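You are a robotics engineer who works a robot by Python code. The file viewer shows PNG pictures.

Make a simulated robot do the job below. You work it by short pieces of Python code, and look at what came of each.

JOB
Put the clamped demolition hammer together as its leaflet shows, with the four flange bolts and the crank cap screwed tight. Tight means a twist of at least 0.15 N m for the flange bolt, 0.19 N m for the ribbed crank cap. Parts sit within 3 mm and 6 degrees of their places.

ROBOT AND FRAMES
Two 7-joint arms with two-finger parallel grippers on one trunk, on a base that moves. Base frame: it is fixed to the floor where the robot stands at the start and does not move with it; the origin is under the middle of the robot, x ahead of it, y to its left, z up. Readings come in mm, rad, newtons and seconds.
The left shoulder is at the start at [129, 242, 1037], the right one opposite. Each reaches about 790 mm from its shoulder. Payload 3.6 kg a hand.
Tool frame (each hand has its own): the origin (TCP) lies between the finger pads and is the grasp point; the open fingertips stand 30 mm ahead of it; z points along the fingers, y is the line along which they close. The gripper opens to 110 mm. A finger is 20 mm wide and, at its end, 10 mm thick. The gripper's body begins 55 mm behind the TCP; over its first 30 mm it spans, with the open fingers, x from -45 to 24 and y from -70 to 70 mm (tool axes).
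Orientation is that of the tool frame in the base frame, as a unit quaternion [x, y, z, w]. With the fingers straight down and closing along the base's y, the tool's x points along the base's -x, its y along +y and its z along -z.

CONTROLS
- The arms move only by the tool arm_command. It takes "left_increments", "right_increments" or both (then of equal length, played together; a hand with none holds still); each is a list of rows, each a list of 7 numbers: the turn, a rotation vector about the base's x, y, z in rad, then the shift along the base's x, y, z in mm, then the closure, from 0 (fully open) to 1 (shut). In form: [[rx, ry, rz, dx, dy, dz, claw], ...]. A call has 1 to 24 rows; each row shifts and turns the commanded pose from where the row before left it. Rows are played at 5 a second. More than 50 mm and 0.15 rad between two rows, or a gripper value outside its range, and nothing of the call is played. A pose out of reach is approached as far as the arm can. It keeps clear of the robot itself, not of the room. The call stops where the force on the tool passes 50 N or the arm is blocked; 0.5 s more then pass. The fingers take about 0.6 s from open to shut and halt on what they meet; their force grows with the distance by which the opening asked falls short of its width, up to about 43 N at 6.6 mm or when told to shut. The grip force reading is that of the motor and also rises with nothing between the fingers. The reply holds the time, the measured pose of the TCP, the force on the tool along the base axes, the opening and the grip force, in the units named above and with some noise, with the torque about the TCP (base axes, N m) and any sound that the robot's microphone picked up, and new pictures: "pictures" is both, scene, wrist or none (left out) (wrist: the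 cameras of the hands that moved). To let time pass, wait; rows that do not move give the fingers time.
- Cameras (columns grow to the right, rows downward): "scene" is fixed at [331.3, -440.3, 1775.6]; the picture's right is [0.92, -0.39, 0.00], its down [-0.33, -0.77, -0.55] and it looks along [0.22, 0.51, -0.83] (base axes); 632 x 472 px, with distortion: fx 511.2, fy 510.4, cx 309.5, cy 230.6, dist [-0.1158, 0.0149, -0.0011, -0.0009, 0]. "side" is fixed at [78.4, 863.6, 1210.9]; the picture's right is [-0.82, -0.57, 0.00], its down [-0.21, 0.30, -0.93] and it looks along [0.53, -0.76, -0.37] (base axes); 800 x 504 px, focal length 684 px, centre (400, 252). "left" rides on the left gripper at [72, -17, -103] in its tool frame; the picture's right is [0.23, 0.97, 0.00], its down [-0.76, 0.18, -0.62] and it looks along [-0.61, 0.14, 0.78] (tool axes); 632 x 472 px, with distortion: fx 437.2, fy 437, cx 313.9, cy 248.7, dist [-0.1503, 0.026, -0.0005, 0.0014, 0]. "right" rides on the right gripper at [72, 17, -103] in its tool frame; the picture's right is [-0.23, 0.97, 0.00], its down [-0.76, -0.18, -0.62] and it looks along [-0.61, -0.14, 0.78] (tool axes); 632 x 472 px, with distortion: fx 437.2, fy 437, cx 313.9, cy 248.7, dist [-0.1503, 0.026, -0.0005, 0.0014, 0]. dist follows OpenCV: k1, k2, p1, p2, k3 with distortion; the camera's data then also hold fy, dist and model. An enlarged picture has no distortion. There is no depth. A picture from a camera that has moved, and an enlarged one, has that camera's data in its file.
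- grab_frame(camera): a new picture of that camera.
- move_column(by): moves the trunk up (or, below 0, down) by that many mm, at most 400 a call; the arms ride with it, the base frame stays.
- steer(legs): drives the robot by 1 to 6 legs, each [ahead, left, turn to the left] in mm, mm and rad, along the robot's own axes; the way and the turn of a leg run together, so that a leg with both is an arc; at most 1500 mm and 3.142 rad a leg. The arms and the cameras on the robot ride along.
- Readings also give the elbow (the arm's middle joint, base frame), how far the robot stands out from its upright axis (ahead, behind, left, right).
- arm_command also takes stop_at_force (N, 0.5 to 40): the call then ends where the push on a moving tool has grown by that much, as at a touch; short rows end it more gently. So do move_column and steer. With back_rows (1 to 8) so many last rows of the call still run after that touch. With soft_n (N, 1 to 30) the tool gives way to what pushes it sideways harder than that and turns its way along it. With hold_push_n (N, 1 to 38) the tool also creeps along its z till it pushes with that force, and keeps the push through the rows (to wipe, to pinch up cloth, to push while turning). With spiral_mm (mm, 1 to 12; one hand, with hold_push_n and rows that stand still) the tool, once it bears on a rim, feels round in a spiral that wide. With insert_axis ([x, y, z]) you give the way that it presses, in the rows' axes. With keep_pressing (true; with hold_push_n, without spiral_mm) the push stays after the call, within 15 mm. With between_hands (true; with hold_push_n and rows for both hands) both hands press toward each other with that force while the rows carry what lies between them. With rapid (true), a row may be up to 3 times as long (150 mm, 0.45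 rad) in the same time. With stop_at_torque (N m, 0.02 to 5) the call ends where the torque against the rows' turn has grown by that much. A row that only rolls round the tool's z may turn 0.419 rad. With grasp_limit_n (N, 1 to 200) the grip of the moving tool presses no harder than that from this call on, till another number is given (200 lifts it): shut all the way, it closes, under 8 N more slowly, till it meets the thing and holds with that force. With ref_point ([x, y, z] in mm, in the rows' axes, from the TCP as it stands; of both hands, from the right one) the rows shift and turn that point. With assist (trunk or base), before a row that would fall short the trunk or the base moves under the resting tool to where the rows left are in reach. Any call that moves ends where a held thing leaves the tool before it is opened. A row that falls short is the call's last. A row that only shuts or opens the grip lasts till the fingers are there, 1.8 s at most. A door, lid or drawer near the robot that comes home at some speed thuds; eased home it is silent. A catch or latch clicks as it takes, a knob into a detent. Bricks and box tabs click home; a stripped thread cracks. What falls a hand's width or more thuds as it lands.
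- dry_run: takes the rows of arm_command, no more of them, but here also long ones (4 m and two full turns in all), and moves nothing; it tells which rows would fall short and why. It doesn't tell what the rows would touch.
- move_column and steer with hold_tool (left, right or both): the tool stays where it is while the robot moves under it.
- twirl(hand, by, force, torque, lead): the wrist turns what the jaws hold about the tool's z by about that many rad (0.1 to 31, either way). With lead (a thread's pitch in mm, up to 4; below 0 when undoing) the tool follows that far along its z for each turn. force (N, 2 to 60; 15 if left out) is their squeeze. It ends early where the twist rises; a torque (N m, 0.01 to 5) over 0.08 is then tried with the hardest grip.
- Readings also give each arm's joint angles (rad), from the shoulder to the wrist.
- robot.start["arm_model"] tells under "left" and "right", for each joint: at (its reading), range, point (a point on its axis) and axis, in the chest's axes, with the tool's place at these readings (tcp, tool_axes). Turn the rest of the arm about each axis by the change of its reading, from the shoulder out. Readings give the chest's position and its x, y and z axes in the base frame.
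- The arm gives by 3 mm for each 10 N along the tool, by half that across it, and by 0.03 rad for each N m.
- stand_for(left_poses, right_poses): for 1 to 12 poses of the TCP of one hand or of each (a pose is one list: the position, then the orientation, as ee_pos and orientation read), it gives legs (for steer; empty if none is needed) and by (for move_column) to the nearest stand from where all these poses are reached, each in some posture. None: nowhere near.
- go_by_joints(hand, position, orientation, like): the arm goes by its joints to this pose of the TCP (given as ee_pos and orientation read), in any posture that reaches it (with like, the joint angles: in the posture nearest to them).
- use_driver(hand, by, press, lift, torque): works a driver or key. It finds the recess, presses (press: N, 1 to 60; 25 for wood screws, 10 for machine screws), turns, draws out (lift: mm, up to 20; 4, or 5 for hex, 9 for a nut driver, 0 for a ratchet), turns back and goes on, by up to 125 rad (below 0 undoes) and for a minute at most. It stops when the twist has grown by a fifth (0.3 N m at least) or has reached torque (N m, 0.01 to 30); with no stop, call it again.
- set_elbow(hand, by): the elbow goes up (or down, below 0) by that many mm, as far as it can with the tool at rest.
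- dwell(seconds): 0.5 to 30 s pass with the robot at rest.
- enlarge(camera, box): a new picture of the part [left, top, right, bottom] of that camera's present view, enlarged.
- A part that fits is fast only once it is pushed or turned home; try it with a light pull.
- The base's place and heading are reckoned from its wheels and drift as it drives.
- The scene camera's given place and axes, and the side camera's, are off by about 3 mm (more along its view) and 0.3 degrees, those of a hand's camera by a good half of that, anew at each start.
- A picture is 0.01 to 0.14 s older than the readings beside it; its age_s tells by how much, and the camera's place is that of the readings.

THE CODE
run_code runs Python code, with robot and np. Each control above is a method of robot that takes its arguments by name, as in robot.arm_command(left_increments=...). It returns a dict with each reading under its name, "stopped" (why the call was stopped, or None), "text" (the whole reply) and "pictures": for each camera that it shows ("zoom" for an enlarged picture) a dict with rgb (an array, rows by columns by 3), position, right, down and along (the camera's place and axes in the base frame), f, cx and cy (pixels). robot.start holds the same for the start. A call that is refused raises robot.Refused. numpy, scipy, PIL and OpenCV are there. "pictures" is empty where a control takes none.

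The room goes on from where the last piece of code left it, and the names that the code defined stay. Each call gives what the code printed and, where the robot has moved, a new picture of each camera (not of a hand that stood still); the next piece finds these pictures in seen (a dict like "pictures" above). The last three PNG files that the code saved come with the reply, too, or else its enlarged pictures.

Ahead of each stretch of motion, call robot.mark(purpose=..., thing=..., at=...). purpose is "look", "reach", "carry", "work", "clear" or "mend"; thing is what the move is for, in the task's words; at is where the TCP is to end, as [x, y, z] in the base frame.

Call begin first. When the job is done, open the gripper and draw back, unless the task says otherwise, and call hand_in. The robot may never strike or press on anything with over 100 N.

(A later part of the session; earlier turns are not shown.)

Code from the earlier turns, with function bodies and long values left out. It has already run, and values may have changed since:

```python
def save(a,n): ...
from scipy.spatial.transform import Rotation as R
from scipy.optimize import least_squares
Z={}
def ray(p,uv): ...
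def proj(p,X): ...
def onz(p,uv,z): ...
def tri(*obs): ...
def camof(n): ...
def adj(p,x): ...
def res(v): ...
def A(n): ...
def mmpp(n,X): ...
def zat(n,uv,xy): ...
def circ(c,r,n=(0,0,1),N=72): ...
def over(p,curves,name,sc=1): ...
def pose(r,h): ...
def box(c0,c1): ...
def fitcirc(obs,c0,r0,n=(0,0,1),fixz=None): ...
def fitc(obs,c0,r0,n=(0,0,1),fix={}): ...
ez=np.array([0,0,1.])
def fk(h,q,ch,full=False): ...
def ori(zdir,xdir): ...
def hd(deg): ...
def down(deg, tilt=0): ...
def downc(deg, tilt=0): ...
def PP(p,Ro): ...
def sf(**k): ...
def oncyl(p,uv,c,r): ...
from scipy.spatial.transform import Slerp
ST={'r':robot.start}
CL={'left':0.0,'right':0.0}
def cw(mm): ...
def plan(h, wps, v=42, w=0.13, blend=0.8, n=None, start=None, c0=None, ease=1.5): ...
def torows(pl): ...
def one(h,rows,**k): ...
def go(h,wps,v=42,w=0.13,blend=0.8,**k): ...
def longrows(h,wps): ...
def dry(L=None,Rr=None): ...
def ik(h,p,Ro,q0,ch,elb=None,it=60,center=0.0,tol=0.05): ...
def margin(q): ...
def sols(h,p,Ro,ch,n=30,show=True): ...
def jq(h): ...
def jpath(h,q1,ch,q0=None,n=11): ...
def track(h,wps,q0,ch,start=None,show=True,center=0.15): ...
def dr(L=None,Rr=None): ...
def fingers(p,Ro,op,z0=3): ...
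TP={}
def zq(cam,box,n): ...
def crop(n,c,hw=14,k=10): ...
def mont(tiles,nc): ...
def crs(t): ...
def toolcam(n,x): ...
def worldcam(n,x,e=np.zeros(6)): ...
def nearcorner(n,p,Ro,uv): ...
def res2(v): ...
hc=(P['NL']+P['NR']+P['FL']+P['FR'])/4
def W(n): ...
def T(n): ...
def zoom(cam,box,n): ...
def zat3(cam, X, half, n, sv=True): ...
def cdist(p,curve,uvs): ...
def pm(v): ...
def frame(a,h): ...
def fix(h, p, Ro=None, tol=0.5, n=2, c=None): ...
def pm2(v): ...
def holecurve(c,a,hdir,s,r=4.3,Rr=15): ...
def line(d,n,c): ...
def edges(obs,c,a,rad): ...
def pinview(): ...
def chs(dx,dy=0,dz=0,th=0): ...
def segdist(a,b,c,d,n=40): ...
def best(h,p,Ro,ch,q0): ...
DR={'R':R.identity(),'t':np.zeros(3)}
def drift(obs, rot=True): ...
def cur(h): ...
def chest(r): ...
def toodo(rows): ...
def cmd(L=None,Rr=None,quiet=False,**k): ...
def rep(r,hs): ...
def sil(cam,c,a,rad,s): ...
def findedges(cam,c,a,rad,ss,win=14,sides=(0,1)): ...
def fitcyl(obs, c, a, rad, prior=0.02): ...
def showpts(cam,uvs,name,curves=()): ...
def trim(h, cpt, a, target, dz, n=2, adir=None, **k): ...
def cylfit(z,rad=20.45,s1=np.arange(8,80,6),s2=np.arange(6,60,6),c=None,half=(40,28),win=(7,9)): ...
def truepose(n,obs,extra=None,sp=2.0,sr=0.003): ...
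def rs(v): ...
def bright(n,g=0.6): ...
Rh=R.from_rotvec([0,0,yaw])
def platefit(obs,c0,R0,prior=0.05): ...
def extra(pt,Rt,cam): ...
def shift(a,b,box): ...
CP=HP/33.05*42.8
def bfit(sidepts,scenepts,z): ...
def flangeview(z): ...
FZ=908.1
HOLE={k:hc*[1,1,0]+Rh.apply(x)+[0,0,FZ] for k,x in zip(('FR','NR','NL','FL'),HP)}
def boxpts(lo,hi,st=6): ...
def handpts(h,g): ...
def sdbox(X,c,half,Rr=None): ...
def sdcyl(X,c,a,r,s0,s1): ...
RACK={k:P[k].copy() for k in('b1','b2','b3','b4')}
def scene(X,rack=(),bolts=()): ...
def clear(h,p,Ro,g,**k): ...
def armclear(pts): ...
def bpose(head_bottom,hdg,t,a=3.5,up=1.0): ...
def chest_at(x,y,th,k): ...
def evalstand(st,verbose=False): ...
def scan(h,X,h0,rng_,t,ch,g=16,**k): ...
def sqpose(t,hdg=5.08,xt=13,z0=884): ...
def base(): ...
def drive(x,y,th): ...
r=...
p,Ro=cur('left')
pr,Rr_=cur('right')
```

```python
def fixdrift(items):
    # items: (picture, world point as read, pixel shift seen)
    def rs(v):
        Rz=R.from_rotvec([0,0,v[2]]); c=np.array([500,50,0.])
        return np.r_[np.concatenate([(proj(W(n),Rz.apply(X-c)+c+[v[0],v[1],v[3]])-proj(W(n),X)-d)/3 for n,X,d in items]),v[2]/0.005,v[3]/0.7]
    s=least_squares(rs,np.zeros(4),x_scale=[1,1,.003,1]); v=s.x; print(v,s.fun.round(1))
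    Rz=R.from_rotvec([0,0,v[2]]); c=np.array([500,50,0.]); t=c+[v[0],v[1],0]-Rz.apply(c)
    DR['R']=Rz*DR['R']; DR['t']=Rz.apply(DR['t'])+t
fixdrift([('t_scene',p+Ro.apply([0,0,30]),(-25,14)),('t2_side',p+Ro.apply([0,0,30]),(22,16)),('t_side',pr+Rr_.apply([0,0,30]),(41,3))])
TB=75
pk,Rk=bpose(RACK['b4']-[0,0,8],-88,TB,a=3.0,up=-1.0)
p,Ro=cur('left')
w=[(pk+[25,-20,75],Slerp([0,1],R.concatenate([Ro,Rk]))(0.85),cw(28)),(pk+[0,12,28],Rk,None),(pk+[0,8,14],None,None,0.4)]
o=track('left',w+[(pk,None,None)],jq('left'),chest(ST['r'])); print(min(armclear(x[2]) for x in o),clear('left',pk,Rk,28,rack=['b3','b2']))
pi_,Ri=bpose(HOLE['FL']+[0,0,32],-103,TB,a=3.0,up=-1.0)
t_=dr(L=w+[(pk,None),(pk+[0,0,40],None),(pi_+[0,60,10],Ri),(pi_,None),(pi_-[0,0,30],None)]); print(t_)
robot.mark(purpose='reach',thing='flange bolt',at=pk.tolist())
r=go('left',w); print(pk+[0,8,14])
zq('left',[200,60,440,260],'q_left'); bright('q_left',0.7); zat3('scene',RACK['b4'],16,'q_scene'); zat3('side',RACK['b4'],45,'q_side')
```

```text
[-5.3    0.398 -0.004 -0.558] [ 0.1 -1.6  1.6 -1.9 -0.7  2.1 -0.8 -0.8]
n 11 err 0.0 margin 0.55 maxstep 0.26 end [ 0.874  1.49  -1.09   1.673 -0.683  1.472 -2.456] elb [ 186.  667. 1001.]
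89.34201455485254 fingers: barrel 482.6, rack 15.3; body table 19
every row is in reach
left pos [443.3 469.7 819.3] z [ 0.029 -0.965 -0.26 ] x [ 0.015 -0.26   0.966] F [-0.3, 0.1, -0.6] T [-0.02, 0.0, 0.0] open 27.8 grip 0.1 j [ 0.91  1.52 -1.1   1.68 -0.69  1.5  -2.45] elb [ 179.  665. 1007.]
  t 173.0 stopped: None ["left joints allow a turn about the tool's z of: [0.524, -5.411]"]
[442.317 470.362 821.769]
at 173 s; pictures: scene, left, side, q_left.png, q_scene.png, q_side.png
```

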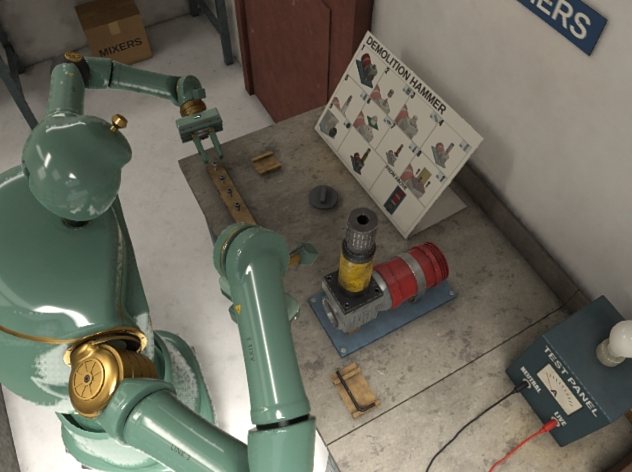

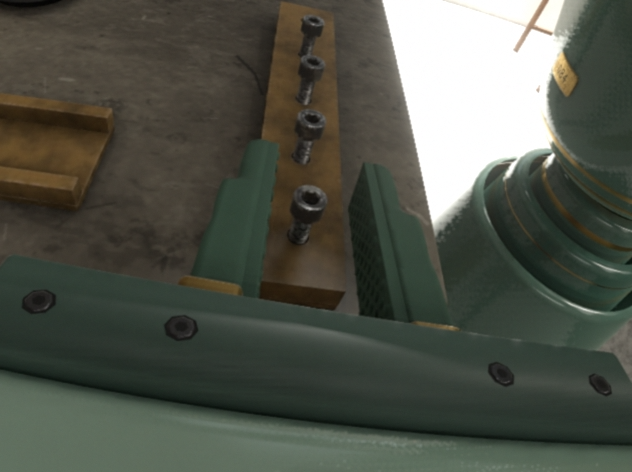

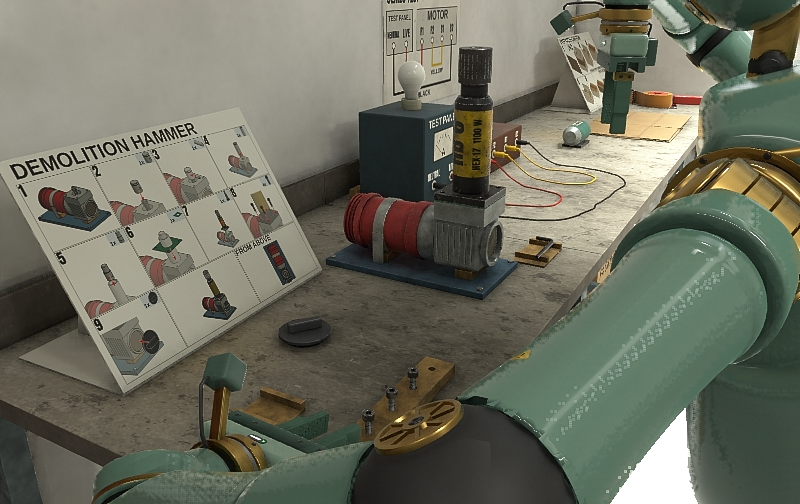

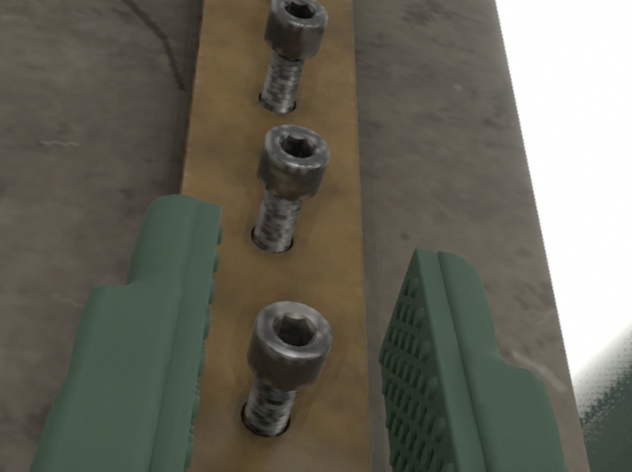

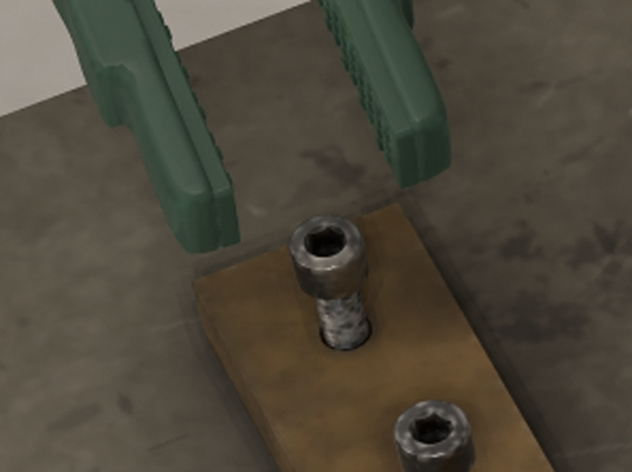

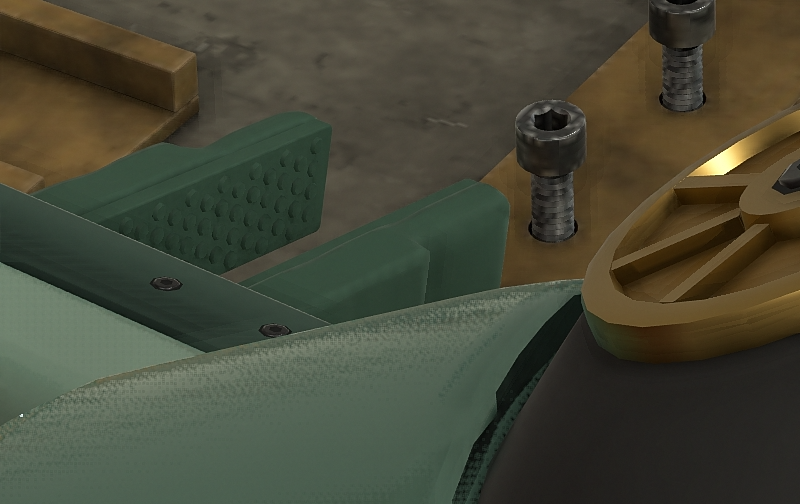

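```python
for k in RACK: RACK[k][2]=798.9
def extra(pt,Rt,cam):
    return np.r_[(proj(W('q_side'),pt+Rt.apply([9.6,-14.6,29.6]))-(332,124))/2,(proj(W('q_side'),pt+Rt.apply([-9.6,-14.6,29.6]))-(321,230))/2]
pt,Rt,cam=truepose('q_left',[((294,329),RACK['b4']),((297,146),RACK['b3']),((299,10),RACK['b2'])],extra)
print(onz(cam,(294,329),798.9),onz(cam,(266.5,417),775),RACK['b4'])
def goto_true(h,pt,Rt,p1,R1,c=None,v=12,**k):
    # move by the difference between the true pose and the aim
    p,Ro=cur(h); return go(h,[(p+(p1-pt),R1*Rt.inv()*Ro,c)],v=v,**k)
b4=onz(cam,(294,329),798.9)
pk,Rk=bpose(b4-[0,0,8],-88,TB,a=3.5,up=-1.0)
r=goto_true('left',pt,Rt,pk,Rk,cw(22),quiet=True)
r=cmd(L=[[0]*6+[1.0]])
zq('left',[250,100,390,260],'q_left'); bright('q_left',0.7); zat3('scene',RACK['b4'],16,'q_scene')
```

```text
pose error [-0.167 -0.475 -0.791] [-0.002 -0.     0.002] res [ 0.2  0.7 -0.7 -0.   0.1 -0.7  0.   0.7 -0.9 -0.7]
[443.186 438.845 798.9  ] [442.887 438.898 775.   ] [443.133 438.987 798.9  ]
left pos [441.1 462.1 808.2] z [ 0.032 -0.965 -0.261] x [ 0.004 -0.261  0.965] F [1.2, -0.2, 0.0] T [0.0, -0.01, -0.02] open 12.0 grip 42.9 j [ 0.89  1.5  -1.11  1.69 -0.68  1.47 -2.46] elb [ 180.  666. 1002.]
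  t 174.5 stopped: None ["left joints allow a turn about the tool's z of: [0.524, -5.411]"]
at 175 s; pictures: scene, left, side, q_left.png, q_scene.png
```

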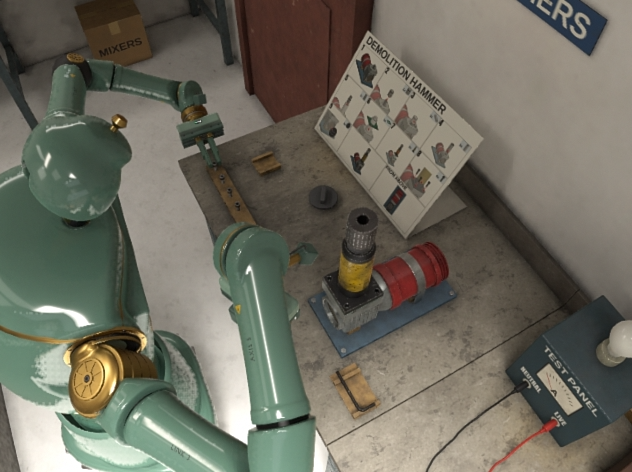

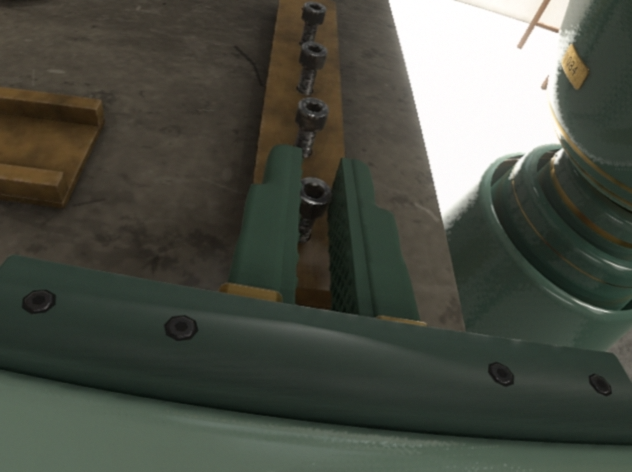

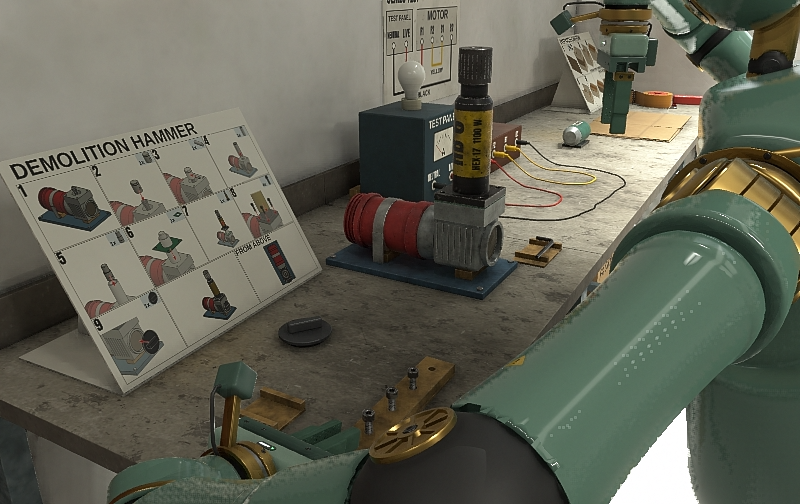

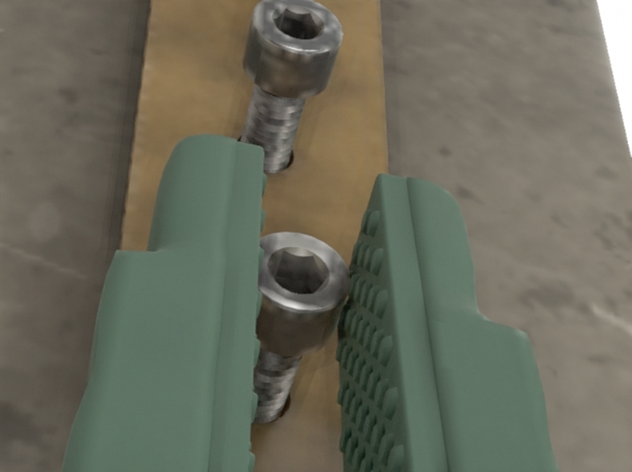

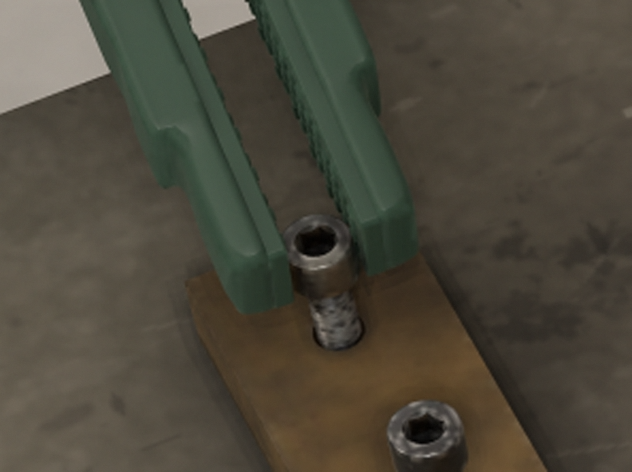

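```python
def inhand(n,uv,ztop):
    h,p,Ro=TP[n]; X=Ro.inv().apply(onz(W(n),uv,ztop)-p); o,d=ray(T(n),uv); print('head in hand',X,'on y=0',o-d*o[1]/d[1]); X[1]=0
    return X,Ro.inv().apply(-ez)
bt_t,ba_t=inhand('q_left',(299,272),798.9+0.8)
BL=35.0
def boltpose(h,X,hdg,bt_t,ba_t):
    Ro=frame(-ez,np.cross(ez,hd(hdg)))*frame(ba_t,[0,-1,0]).inv(); return np.array(X)-Ro.apply(bt_t),Ro
pi_,Ri=boltpose('left',HOLE['FL']+[0,0,BL+4],-106,bt_t,ba_t); print(pi_,Ri.apply([0,0,1]),Ri.apply([1,0,0]),clear('left',pi_,Ri,15))
p,Ro=cur('left')
w=[(p+[0,0,18],None,None,0.3),(p+[20,-10,70],None,None),(pi_-hd(-106)*70+[0,0,15],Ri,None),(pi_-hd(-106)*20+[0,0,6],None,None,0.8),(pi_-hd(-106)*3,None,None,0.35)]
robot.mark(purpose='carry',thing='flange bolt',at=(pi_-[0,0,26]).tolist())
r=go('left',w); print(pi_-hd(-106)*3)
zq('left',[190,100,450,295],'q_left'); bright('q_left',0.65); zat3('side',HOLE['FL']+[0,0,12],25,'q_side'); bright('q_side',0.7); zat3('scene',HOLE['FL']+[0,0,12],25,'q_scene')
```

```text
head in hand [-2.257  0.202 24.255] on y=0 [-1.404  0.    22.787]
[618.414   1.179 955.599] [-0.265 -0.928 -0.261] [-0.076 -0.249  0.965] fingers: barrel 5.1, barrel 5.1; body housing 77
left pos [618.7   3.9 956.6] z [-0.263 -0.93  -0.258] x [-0.072 -0.248  0.966] F [-0.4, -0.1, -0.1] T [0.01, 0.01, 0.03] open 12.0 grip 42.4 j [ 1.64  0.13 -1.2   1.03 -1.13  1.29 -1.6 ] elb [453. 371. 971.]
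  t 178.5 stopped: None ["left joints allow a turn about the tool's z of: [1.396, -5.411]"]
[619.241   4.063 955.599]
at 179 s; pictures: scene, left, side, q_left.png, q_side.png, q_scene.png
```

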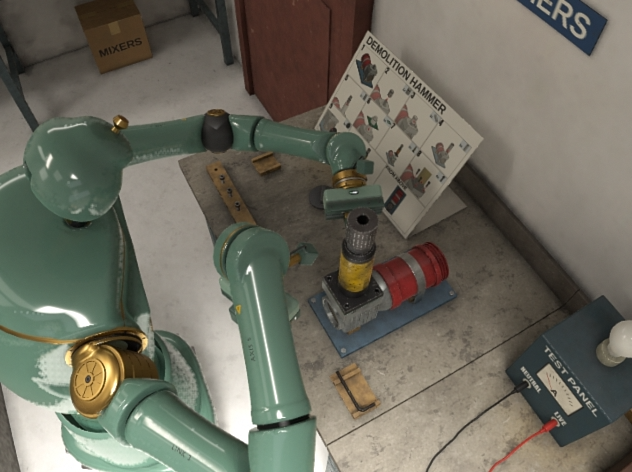

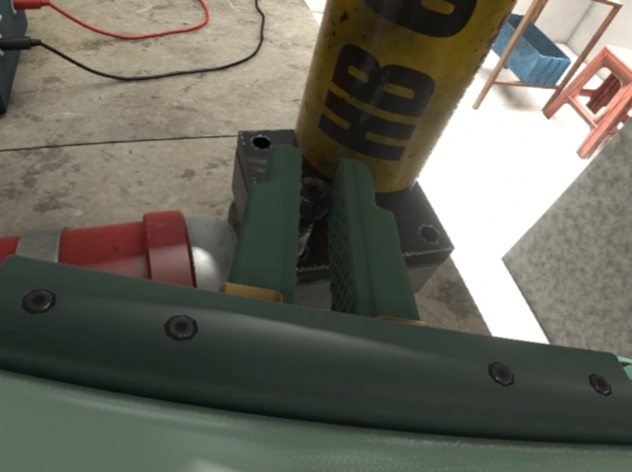

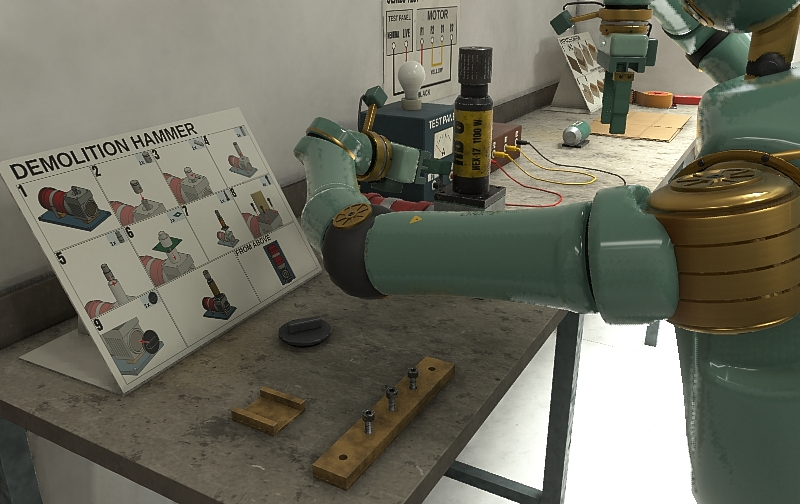

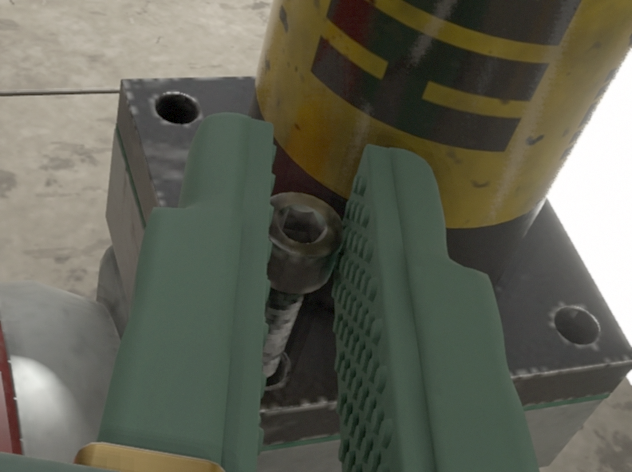

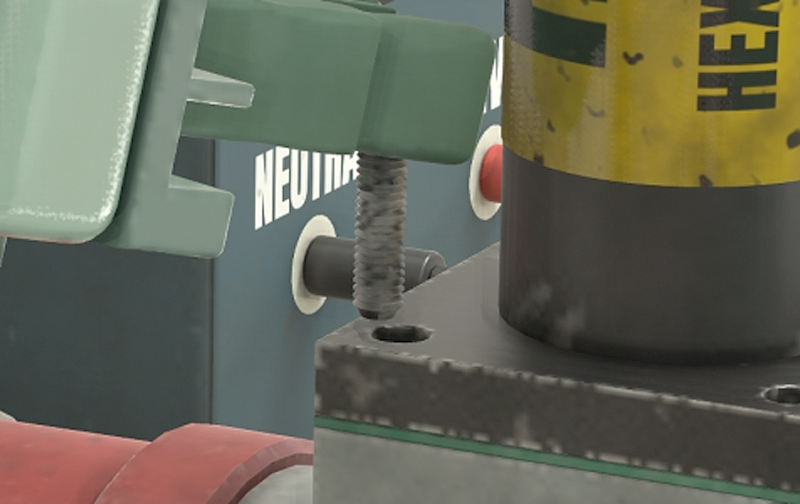

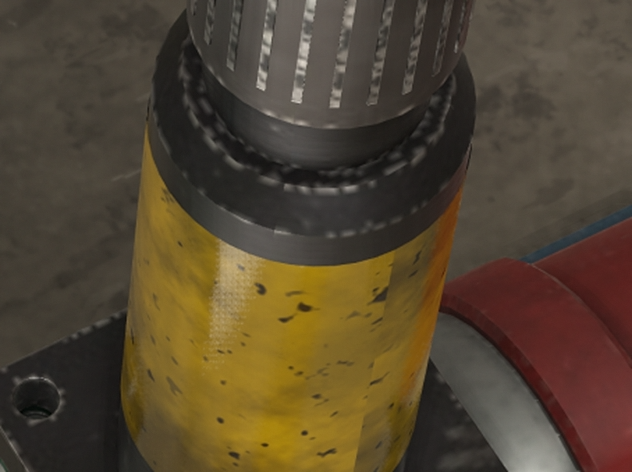

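```python
print(cur('left')); print(HOLE); print(bt_t,ba_t); print(pi_,Ri)
print(list(Z.keys())[-10:])
```

```text
(array([618.748,   3.946, 956.6  ]), Rotation.from_matrix(array([[-0.072, -0.962, -0.263],
                            [-0.248,  0.273, -0.93 ],
                            [ 0.966, -0.001, -0.258]])))
{'FR': array([618.011, -86.616, 908.1  ]), 'NR': array([552.17 , -92.469, 908.1  ]), 'NL': array([546.317, -26.628, 908.1  ]), 'FL': array([612.158, -20.775, 908.1  ])}
[-2.257  0.    24.255] [-0.965  0.004  0.261]
[618.414   1.179 955.599] Rotation.from_matrix(array([[-0.076, -0.961, -0.265],
                            [-0.249,  0.276, -0.928],
                            [ 0.965, -0.004, -0.261]]))
['z_right', 'z1_right', 'z2_right', 'q_right', 'z3_right', 'a_side', 'a_scene', 'z1_scene', 'z2_scene', 't2_side']
at 179 s; pictures: none, as the robot has not moved
```

```python
p,Ro=cur('left')
top=p+Ro.apply(bt_t); ax=Ro.apply(ba_t); print('top by reading',top,ax,'tip',top+35*ax)
zat3('side',HOLE['FL']+[0,0,14],22,'q_side')
cam=W('q_side'); cam['rgb']=np.clip(255*(cam['rgb']/255.)**0.7,0,255).astype(np.uint8)
over(cam,[circ(HOLE['FL'],4.5),circ(top+35*ax,4),circ(top,6.5),circ(top+8*ax,6.5)],'o_side')
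bright('q_side',0.7)
zat3('left',HOLE['FL']+[0,0,20],90,'q_left'); 
cam=W('q_left'); cam['rgb']=np.clip(255*(cam['rgb']/255.)**0.7,0,255).astype(np.uint8)
over(cam,[circ(HOLE['FL'],4.5),circ(HOLE['FR'],4.5),circ(HOLE['NL'],4.5),circ(top,6.5),circ(top+35*ax,4)],'o_left')
```

```text
top by reading [612.53  -18.042 948.157] [-0.004 -0.002 -1.   ] tip [612.403 -18.096 913.158]
at 179 s; pictures: q_side.png, q_left.png, o_left.png
```

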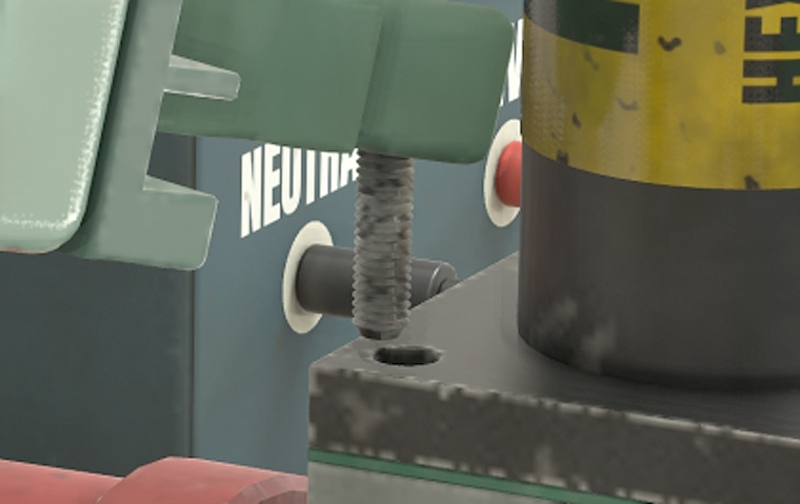

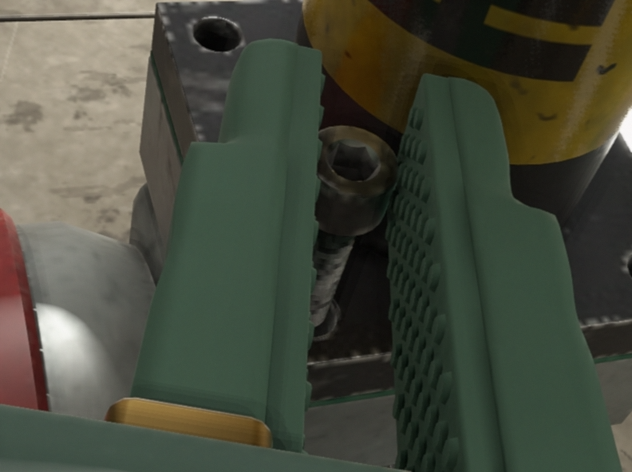

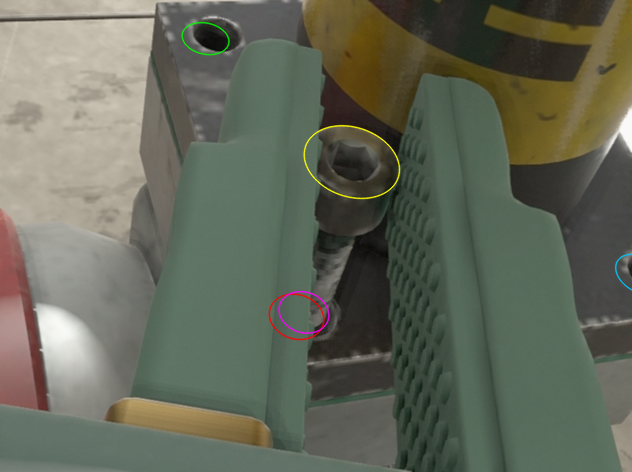

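```python
cs=W('q_side'); print('side hole pred',proj(cs,HOLE['FL']), 'px/mm',cs['f']/np.linalg.norm(cs['position']-HOLE['FL']))
cl=W('q_left'); print(proj(cl,HOLE['FR']),proj(cl,HOLE['FL']),proj(cl,hc+Rh.apply(CP)+[0,0,FZ-hc[2]]))
dside=np.array([408,355.])-proj(cs,HOLE['FL']); print('dside',dside)
def extra(pp,RR,cam):
    t=pp+RR.apply(bt_t); a=RR.apply(ba_t)
    return edges([(cs,[np.array(u)-dside for u in [(358,170),(413,170),(353,310),(409,310)]])],t,a,4.0)
pt,Rt,cam=truepose('q_left',[((217,34),HOLE['FR'])],extra)
t=pt+Rt.apply(bt_t); a=Rt.apply(ba_t); print(t,a,t+35*a, HOLE['FL'])
cam['rgb']=np.clip(255*(cam['rgb']/255.)**0.6,0,255).astype(np.uint8)
c=np.array([hc[0],hc[1],908.1])
over(cam,[circ(HOLE['FL'],4.5),circ(HOLE['FR'],4.5),circ(HOLE['NL'],4.5),circ(t,6.5),circ(t+35*a,4),c+Rh.apply(np.r_[CP,CP[:1]])],'o_left',sc=2)
```

```text
side hole pred [406.17  358.405] px/mm 7.257338218904499
[205.173  37.937] [296.196 316.022] [[144.938   5.207]
 [530.71   -3.333]
 [706.289 310.229]
 [253.316 374.414]]
dside [ 1.83  -3.405]
pose error [ 2.139  0.315 -0.599] [ 0.001 -0.002  0.   ] res [-0.   0.  -2.9 -1.1 -0.4 -2.2]
[614.692 -17.717 947.515] [-0.001 -0.    -1.   ] [614.64  -17.723 912.515] [612.158 -20.775 908.1  ]
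at 179 s; pictures: o_left.png
```

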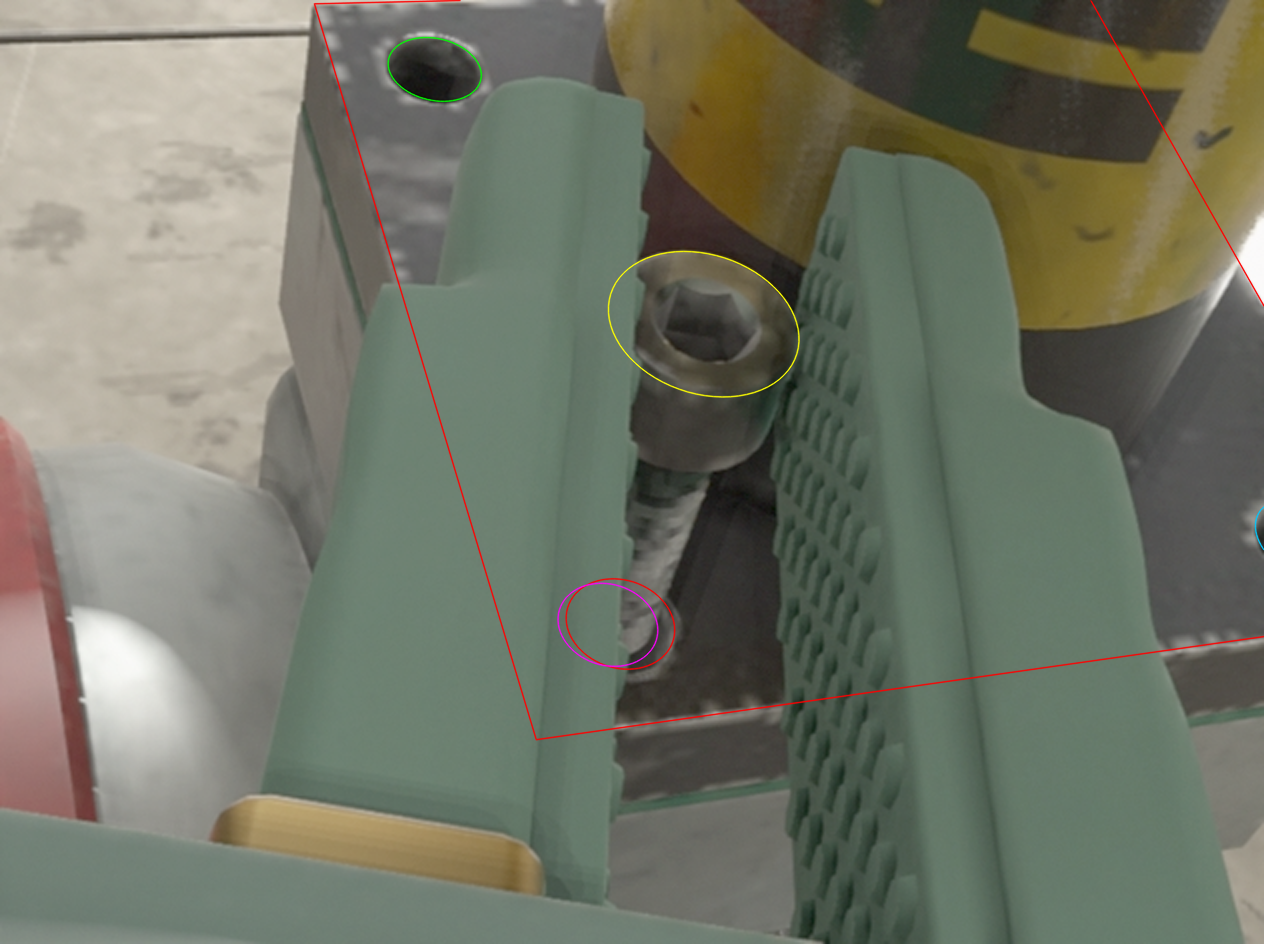

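```python
robot.mark(purpose='carry',thing='flange bolt',at=[616,1,930])
r=one('left',line([-2.45,-3.0,-2.0],2,1.0))
def bview(h,k,dz=14,half=22,cams=('side',)):
    for c in cams:
        zat3(c,HOLE[k]+[0,0,dz],half,'q_'+c); bright('q_'+c,0.7)
    zat3(h,HOLE[k]+[0,0,20],90,'q_'+h); bright('q_'+h,0.6)
bview('left','FL')
print(cur('left')[0])
```

```text
left pos [616.2   0.7 953.7] z [-0.265 -0.928 -0.262] x [-0.072 -0.252  0.965] F [-0.5, -0.2, 0.6] T [0.04, 0.0, 0.03] open 12.0 grip 42.6 j [ 1.64  0.13 -1.2   1.04 -1.13  1.28 -1.6 ] elb [452. 368. 968.]
  t 179.3 stopped: None ["left joints allow a turn about the tool's z of: [1.396, -5.411]"]
[616.218   0.668 953.7  ]
at 179 s; pictures: scene, side, q_side.png, q_left.png
```

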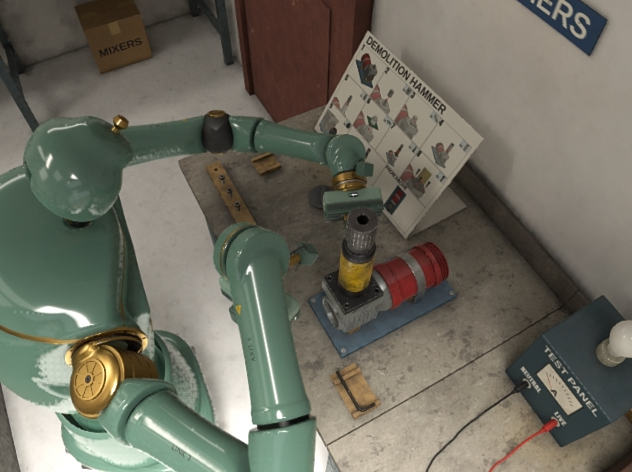

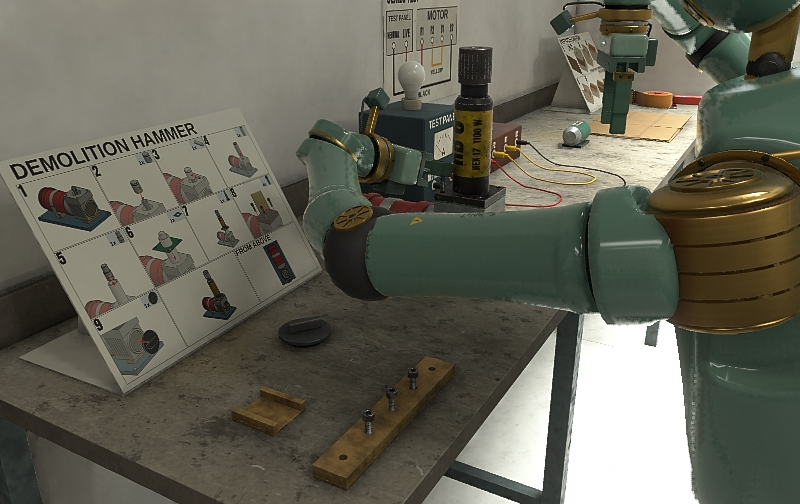

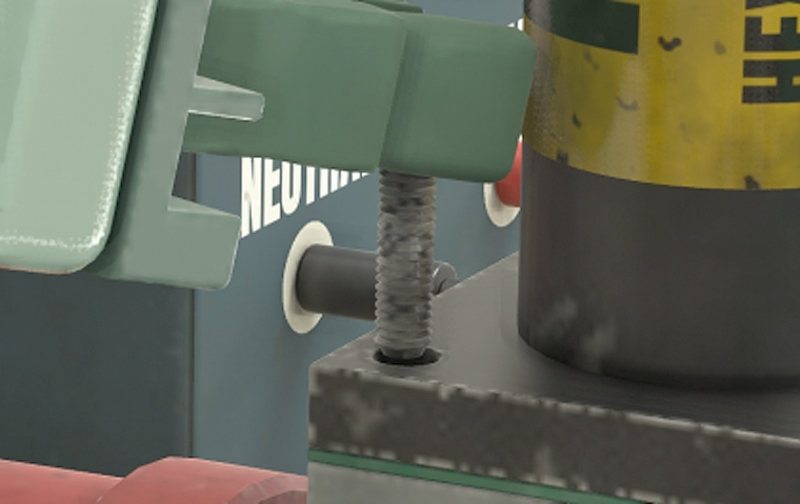

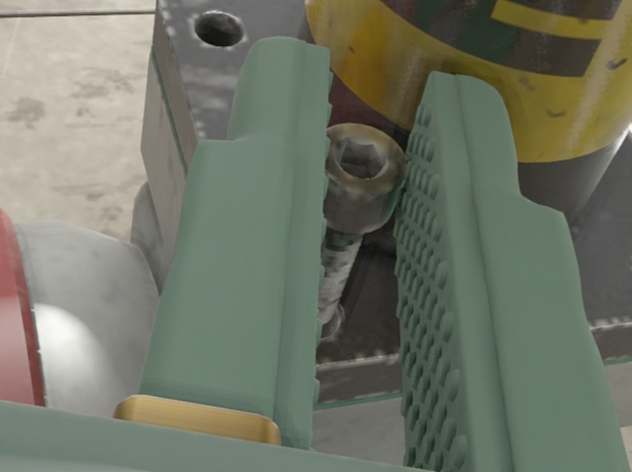

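```python
cs=W('q_side')
def extra(pp,RR,cam):
    t=pp+RR.apply(bt_t); a=RR.apply(ba_t)
    return edges([(cs,[np.array(u)-dside for u in [(380,190),(435,190),(375,330),(431,330)]])],t,a,3.8)
pt,Rt,cam=truepose('q_left',[((218.5,29),HOLE['FR'])],extra)
t=pt+Rt.apply(bt_t); a=Rt.apply(ba_t); print(t,a,t+35*a, HOLE['FL'])
```

```text
pose error [ 2.833  0.675 -0.372] [ 0.001 -0.002  0.   ] res [-0.1  0.  -1.2  0.2  0.9 -0.5]
[612.812 -20.588 944.757] [-0.002  0.004 -1.   ] [612.758 -20.458 909.757] [612.158 -20.775 908.1  ]
at 179 s; pictures: none, as the robot has not moved
```

```python
z0=cur('left')[0][2]
r=one('left',line([-0.5,-0.3,-1.0],1,1.0)+line([0,0,-24],8,1.0),stop_at_force=4)
print('went',z0-cur('left')[0][2]); print(r['text'][:900])
bview('left','FL')
```

```text
left pos [616.8   1.3 929.6] z [-0.263 -0.931 -0.254] x [-0.071 -0.244  0.967] F [1.3, -1.4, 1.7] T [-0.04, 0.04, 0.02] open 12.0 grip 43.4 j [ 1.6   0.13 -1.2   1.03 -1.14  1.27 -1.64] elb [452. 368. 956.]
  t 182.0 stopped: stopped in row 9 (left hand): the force on the tool changed by as much as was asked; the commanded pose now lies on the row's line, as far along as the tool got ["left joints allow a turn about the tool's z of: [1.396, -5.411]"]
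went 24.100000000000023
t: 182.0
left_ee_pos: [618.2, 0.9, 929.6]
left_orientation: [-0.48, 0.63, -0.371, -0.485]
left_wrist_force: [1.3, -1.4, 1.7]
left_ft_torque: [-0.04, 0.04, 0.02]
left_opening: 12.0
left_finger_force: 43.4
left_joint angles: [1.595, 0.126, -1.203, 1.026, -1.136, 1.274, -1.642]
left_elbow: [451.9, 368.1, 956.0]
right_ee_pos: [389.4, -121.9, 1047.3]
right_orientation: [0.97, 0.245, 0.002, -0.001]
right_wrist_force: [0.7, 0.8, 0.3]
right_ft_torque: [0.04, 0.0, 0.01]
right_opening: 66.2
right_finger_force: 0.0
right_joint angles: [2.32, 1.014, -1.26, 2.246, -1.904, 2.48, -0.072]
right_elbow: [317.1, -377.4, 1123.0]
left joints allow a turn about the tool's z of: [1.396, -5.411]
trunk travel left (down, up): [-154.0, 609.0]
robot x, y, heading: [17.4, 112.7, 0.004]
stands out: [702.0, 309.0, 331.0, 560.0]
chest position: [128.6, 112.4, 1040.9]
chest axes: [[0.9513, 0.0065, -0.3082], [-0.0068, 1
at 182 s; pictures: scene, left, side, q_side.png, q_left.png
```

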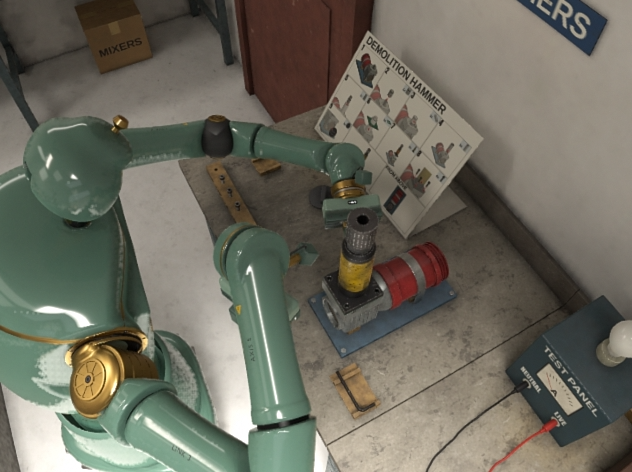

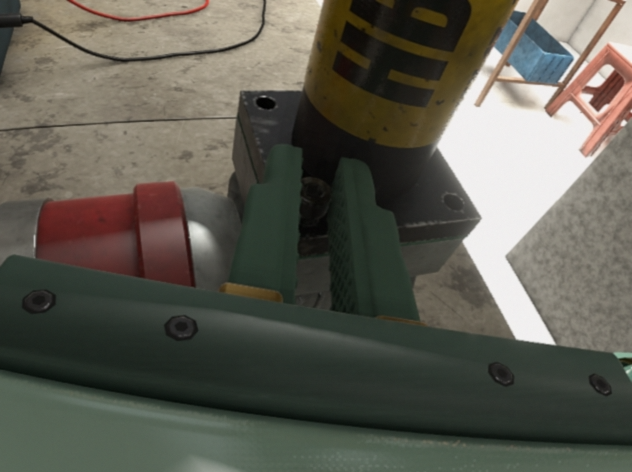

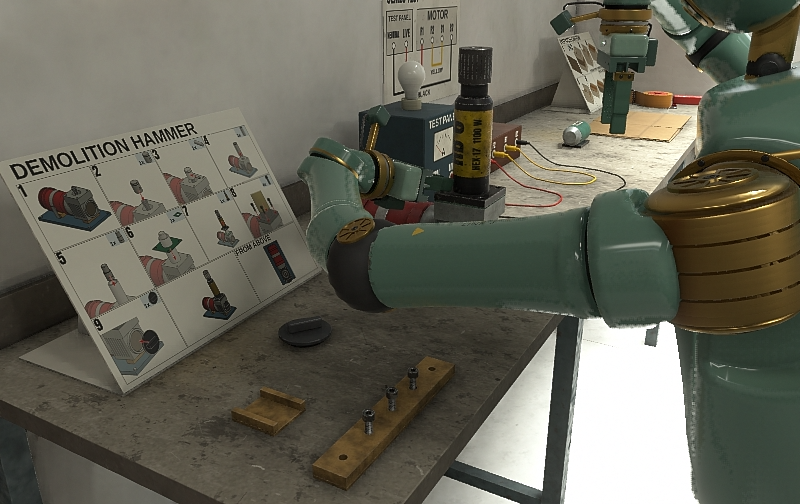

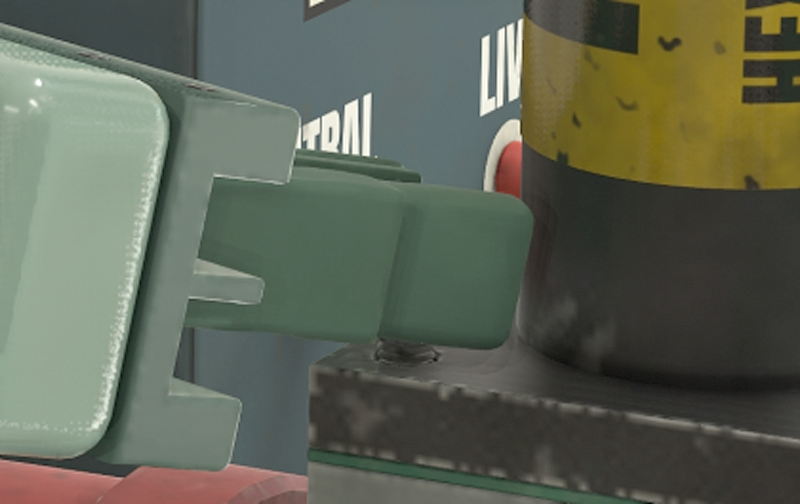

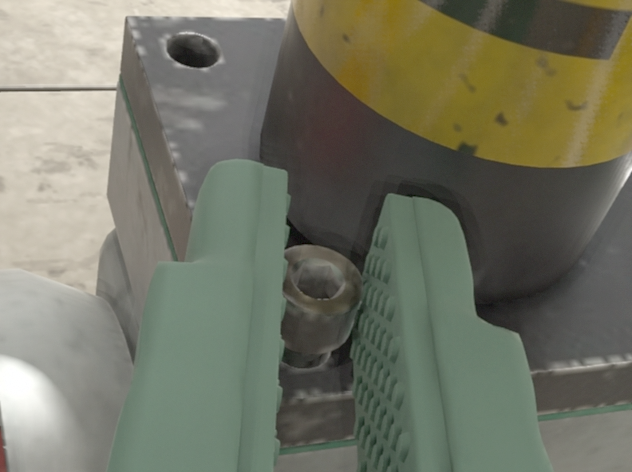

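```python
def orbit(h,X,ang,n,dz=0,c=None,start=None,sh=(0,0)):
    # rows that turn the hand about the upright line through X
    p,Ro=start if start is not None else cur(h); c=CL[h] if c is None else c; rows=[]; Rz=R.from_rotvec([0,0,ang/n]); v=p-X
    for i in range(n):
        v2=Rz.apply(v); d=v2-v+[sh[0]/n,sh[1]/n,dz/n]; v=v2; rows.append([0,0,float(ang/n),*map(float,d),float(c)])
    return rows
p,Ro=cur('left'); X=p+Ro.apply(bt_t)
for a in(19,25,30,35):
    print(a,dr(L=orbit('left',X,-np.radians(a),5,-0.5)))
for hh_ in(-106,-115,-125,-131,-137):
    pp,RR=boltpose('left',HOLE['FL']+[0,0,13],hh_,bt_t,ba_t); print(hh_,clear('left',pp,RR,13),clear('left',pp,RR,18))
```

```text
Traceback (most recent call last):
  File "code118", line 10, in <module>
    print(a,dr(L=orbit('left',X,-np.radians(a),5,-0.5)))
            ~~^^^^^^^^^^^^^^^^^^^^^^^^^^^^^^^^^^^^^^^^^
  File "code20", line 5, in dr
    with contextlib.redirect_stdout(b): dry(L,Rr)
                                        ~~~^^^^^^
  File "code16", line 67, in dry
    if L is not None: a['left_increments']=longrows('left',L)
                                           ~~~~~~~~^^^^^^^^^^
  File "code16", line 63, in longrows
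    rows.append([*map(float,(R2*Ro.inv()).as_rotvec()),*map(float,p2-p),CL[h]]); p,Ro=p2,R2
                             ~~^~~~~~~~~
TypeError: unsupported operand type(s) for *: 'int' and 'scipy.spatial.transform._rotation.Rotation'
at 182 s; pictures: none, as the robot has not moved
```

```python
def drr(L=None,Rr=None):
    a={}
    if L is not None: a['left_increments']=toodo(L)
    if Rr is not None: a['right_increments']=toodo(Rr)
    return robot.dry_run(**a)['text'].split('\n')
p,Ro=cur('left'); X=p+Ro.apply(bt_t)
for a in(19,25,30,35):
    print(a,[l for l in drr(L=orbit('left',X,-np.radians(a),5,-0.5)) if not l.startswith(('left_','right_','t:','chest','stands','robot','trunk'))][:4])
for hh_ in(-106,-115,-125,-131,-137):
    pp,RR=boltpose('left',HOLE['FL']+[0,0,13],hh_,bt_t,ba_t); print(hh_,clear('left',pp,RR,13),clear('left',pp,RR,18))
```

```text
19 ['left hand would fall short: row 5 (row 5: the arm is stretched; short by 2.0 mm and 0.052 rad; the last pose is in reach with the trunk moved by -150.0 mm; with assist the robot looks for a place from which the rows are in reach)']
25 ['left hand would fall short: row 4, 5 (row 4: the arm is stretched; short by 4.0 mm and 0.087 rad; the last pose is in reach with the trunk moved by -100.0 mm; with assist the robot looks for a place from which the rows are in reach)']
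30 ['left hand would fall short: row 3, 4, 5 (row 3: the arm is stretched; short by 3.0 mm and 0.052 rad; the last pose is in reach with the trunk moved by -150.0 mm; with assist the robot looks for a place from which the rows are in reach)']
35 ['left hand would fall short: row 3, 4, 5 (row 3: the arm is stretched; short by 3.0 mm and 0.122 rad; no clear posture reaches the last pose from here; it does with the base 100.0 mm ahead and 0.0 to the left and the trunk moved by -150.0; with assist the robot looks for a place from which the rows are in reach)']
-106 fingers: barrel 5.1, housing 4.0; body housing 70 fingers: barrel 5.0, housing 3.9; body housing 70
-115 fingers: barrel 7.5, housing 4.0; body motor 68 fingers: barrel 7.5, housing 3.9; body motor 68
-125 fingers: barrel 9.0, housing 4.0; body motor 58 fingers: barrel 9.2, housing 3.9; body motor 58
-131 fingers: barrel 9.5, housing 4.0; body motor 53 fingers: barrel 9.9, housing 4.0; body motor 53
-137 fingers: barrel 8.7, housing 4.0; body motor 49 fingers: barrel 8.9, housing 4.0; body motor 49
at 182 s; pictures: scene, side
```

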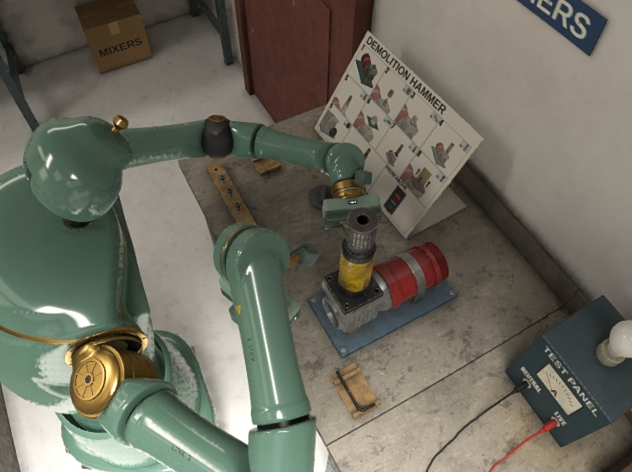

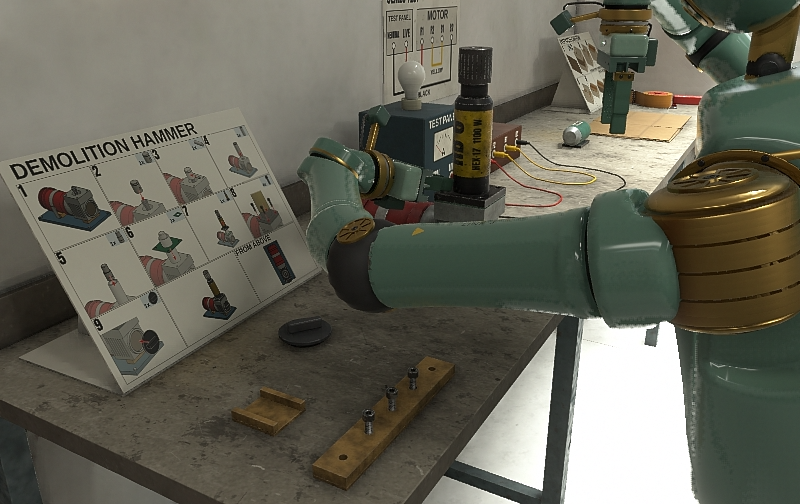

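```python
print(RACK)
ch=chest(ST['r'])
pL,RL=bpose(RACK['b3']-[0,0,8],-88,75,a=3.5,up=-1); print(pL)
p,Ro=cur('left')
wl=[(p+22*hd(74)+[0,0,6],None,cw(20),0.45),([575,170,945],downc(-98,75),cw(24)),([462,395,875],RL,cw(26)),(pL+[0,8,14],RL,cw(26),0.6)]
o=track('left',wl,jq('left'),ch); print('arm',min(armclear(x[2]) for x in o[3:]))
print(dr(L=wl))
for hdg in(88,95,102):
    pR,RR=bpose(RACK['b1']-[0,0,8],hdg,75,a=3.5,up=-1); print(hdg,pR)
    wr=[([400,0,990],downc(70,35),cw(40)),([450,190,870],RR,cw(26)),(pR-8*hd(hdg)+[0,0,14],RR,cw(26),0.6)]
    o=track('right',wr,jq('right'),ch); print('arm',min(armclear(x[2]) for x in o))
    print(dr(Rr=wr))
```

```text
{'b1': array([456.083, 294.974, 798.9  ]), 'b2': array([451.69 , 342.928, 798.9  ]), 'b3': array([447.536, 391.156, 798.9  ]), 'b4': array([443.133, 438.987, 798.9  ])}
[446.737 414.031 807.324]
n 16 err 0.0 margin 0.52 maxstep 0.17 end [ 0.817  1.48  -0.977  1.81  -0.666  1.318 -2.303] elb [188. 667. 997.]
arm 74.97606825911049
every row is in reach
88 [455.284 272.098 807.324]
n 20 err 0.0 margin 0.00 maxstep 0.16 end [ 1.197  0.335 -1.364  1.882 -2.068  0.482 -0.384] elb [ 385. -201.  847.]
arm 35.036485188787
every row is in reach
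95 [458.078 272.171 807.324]
n 20 err 0.0 margin 0.01 maxstep 0.22 end [ 1.209  0.313 -1.327  1.789 -1.684  0.576 -0.826] elb [ 389. -194.  850.]
arm 24.28000175067838
every row is in reach
102 [460.842 272.584 807.324]
n 21 err 0.0 margin 0.01 maxstep 0.25 end [ 1.206  0.271 -1.273  1.683 -1.496  0.754 -1.14 ] elb [ 391. -182.  849.]
arm 4.820158287513827
every row is in reach
at 182 s; pictures: scene, side
```

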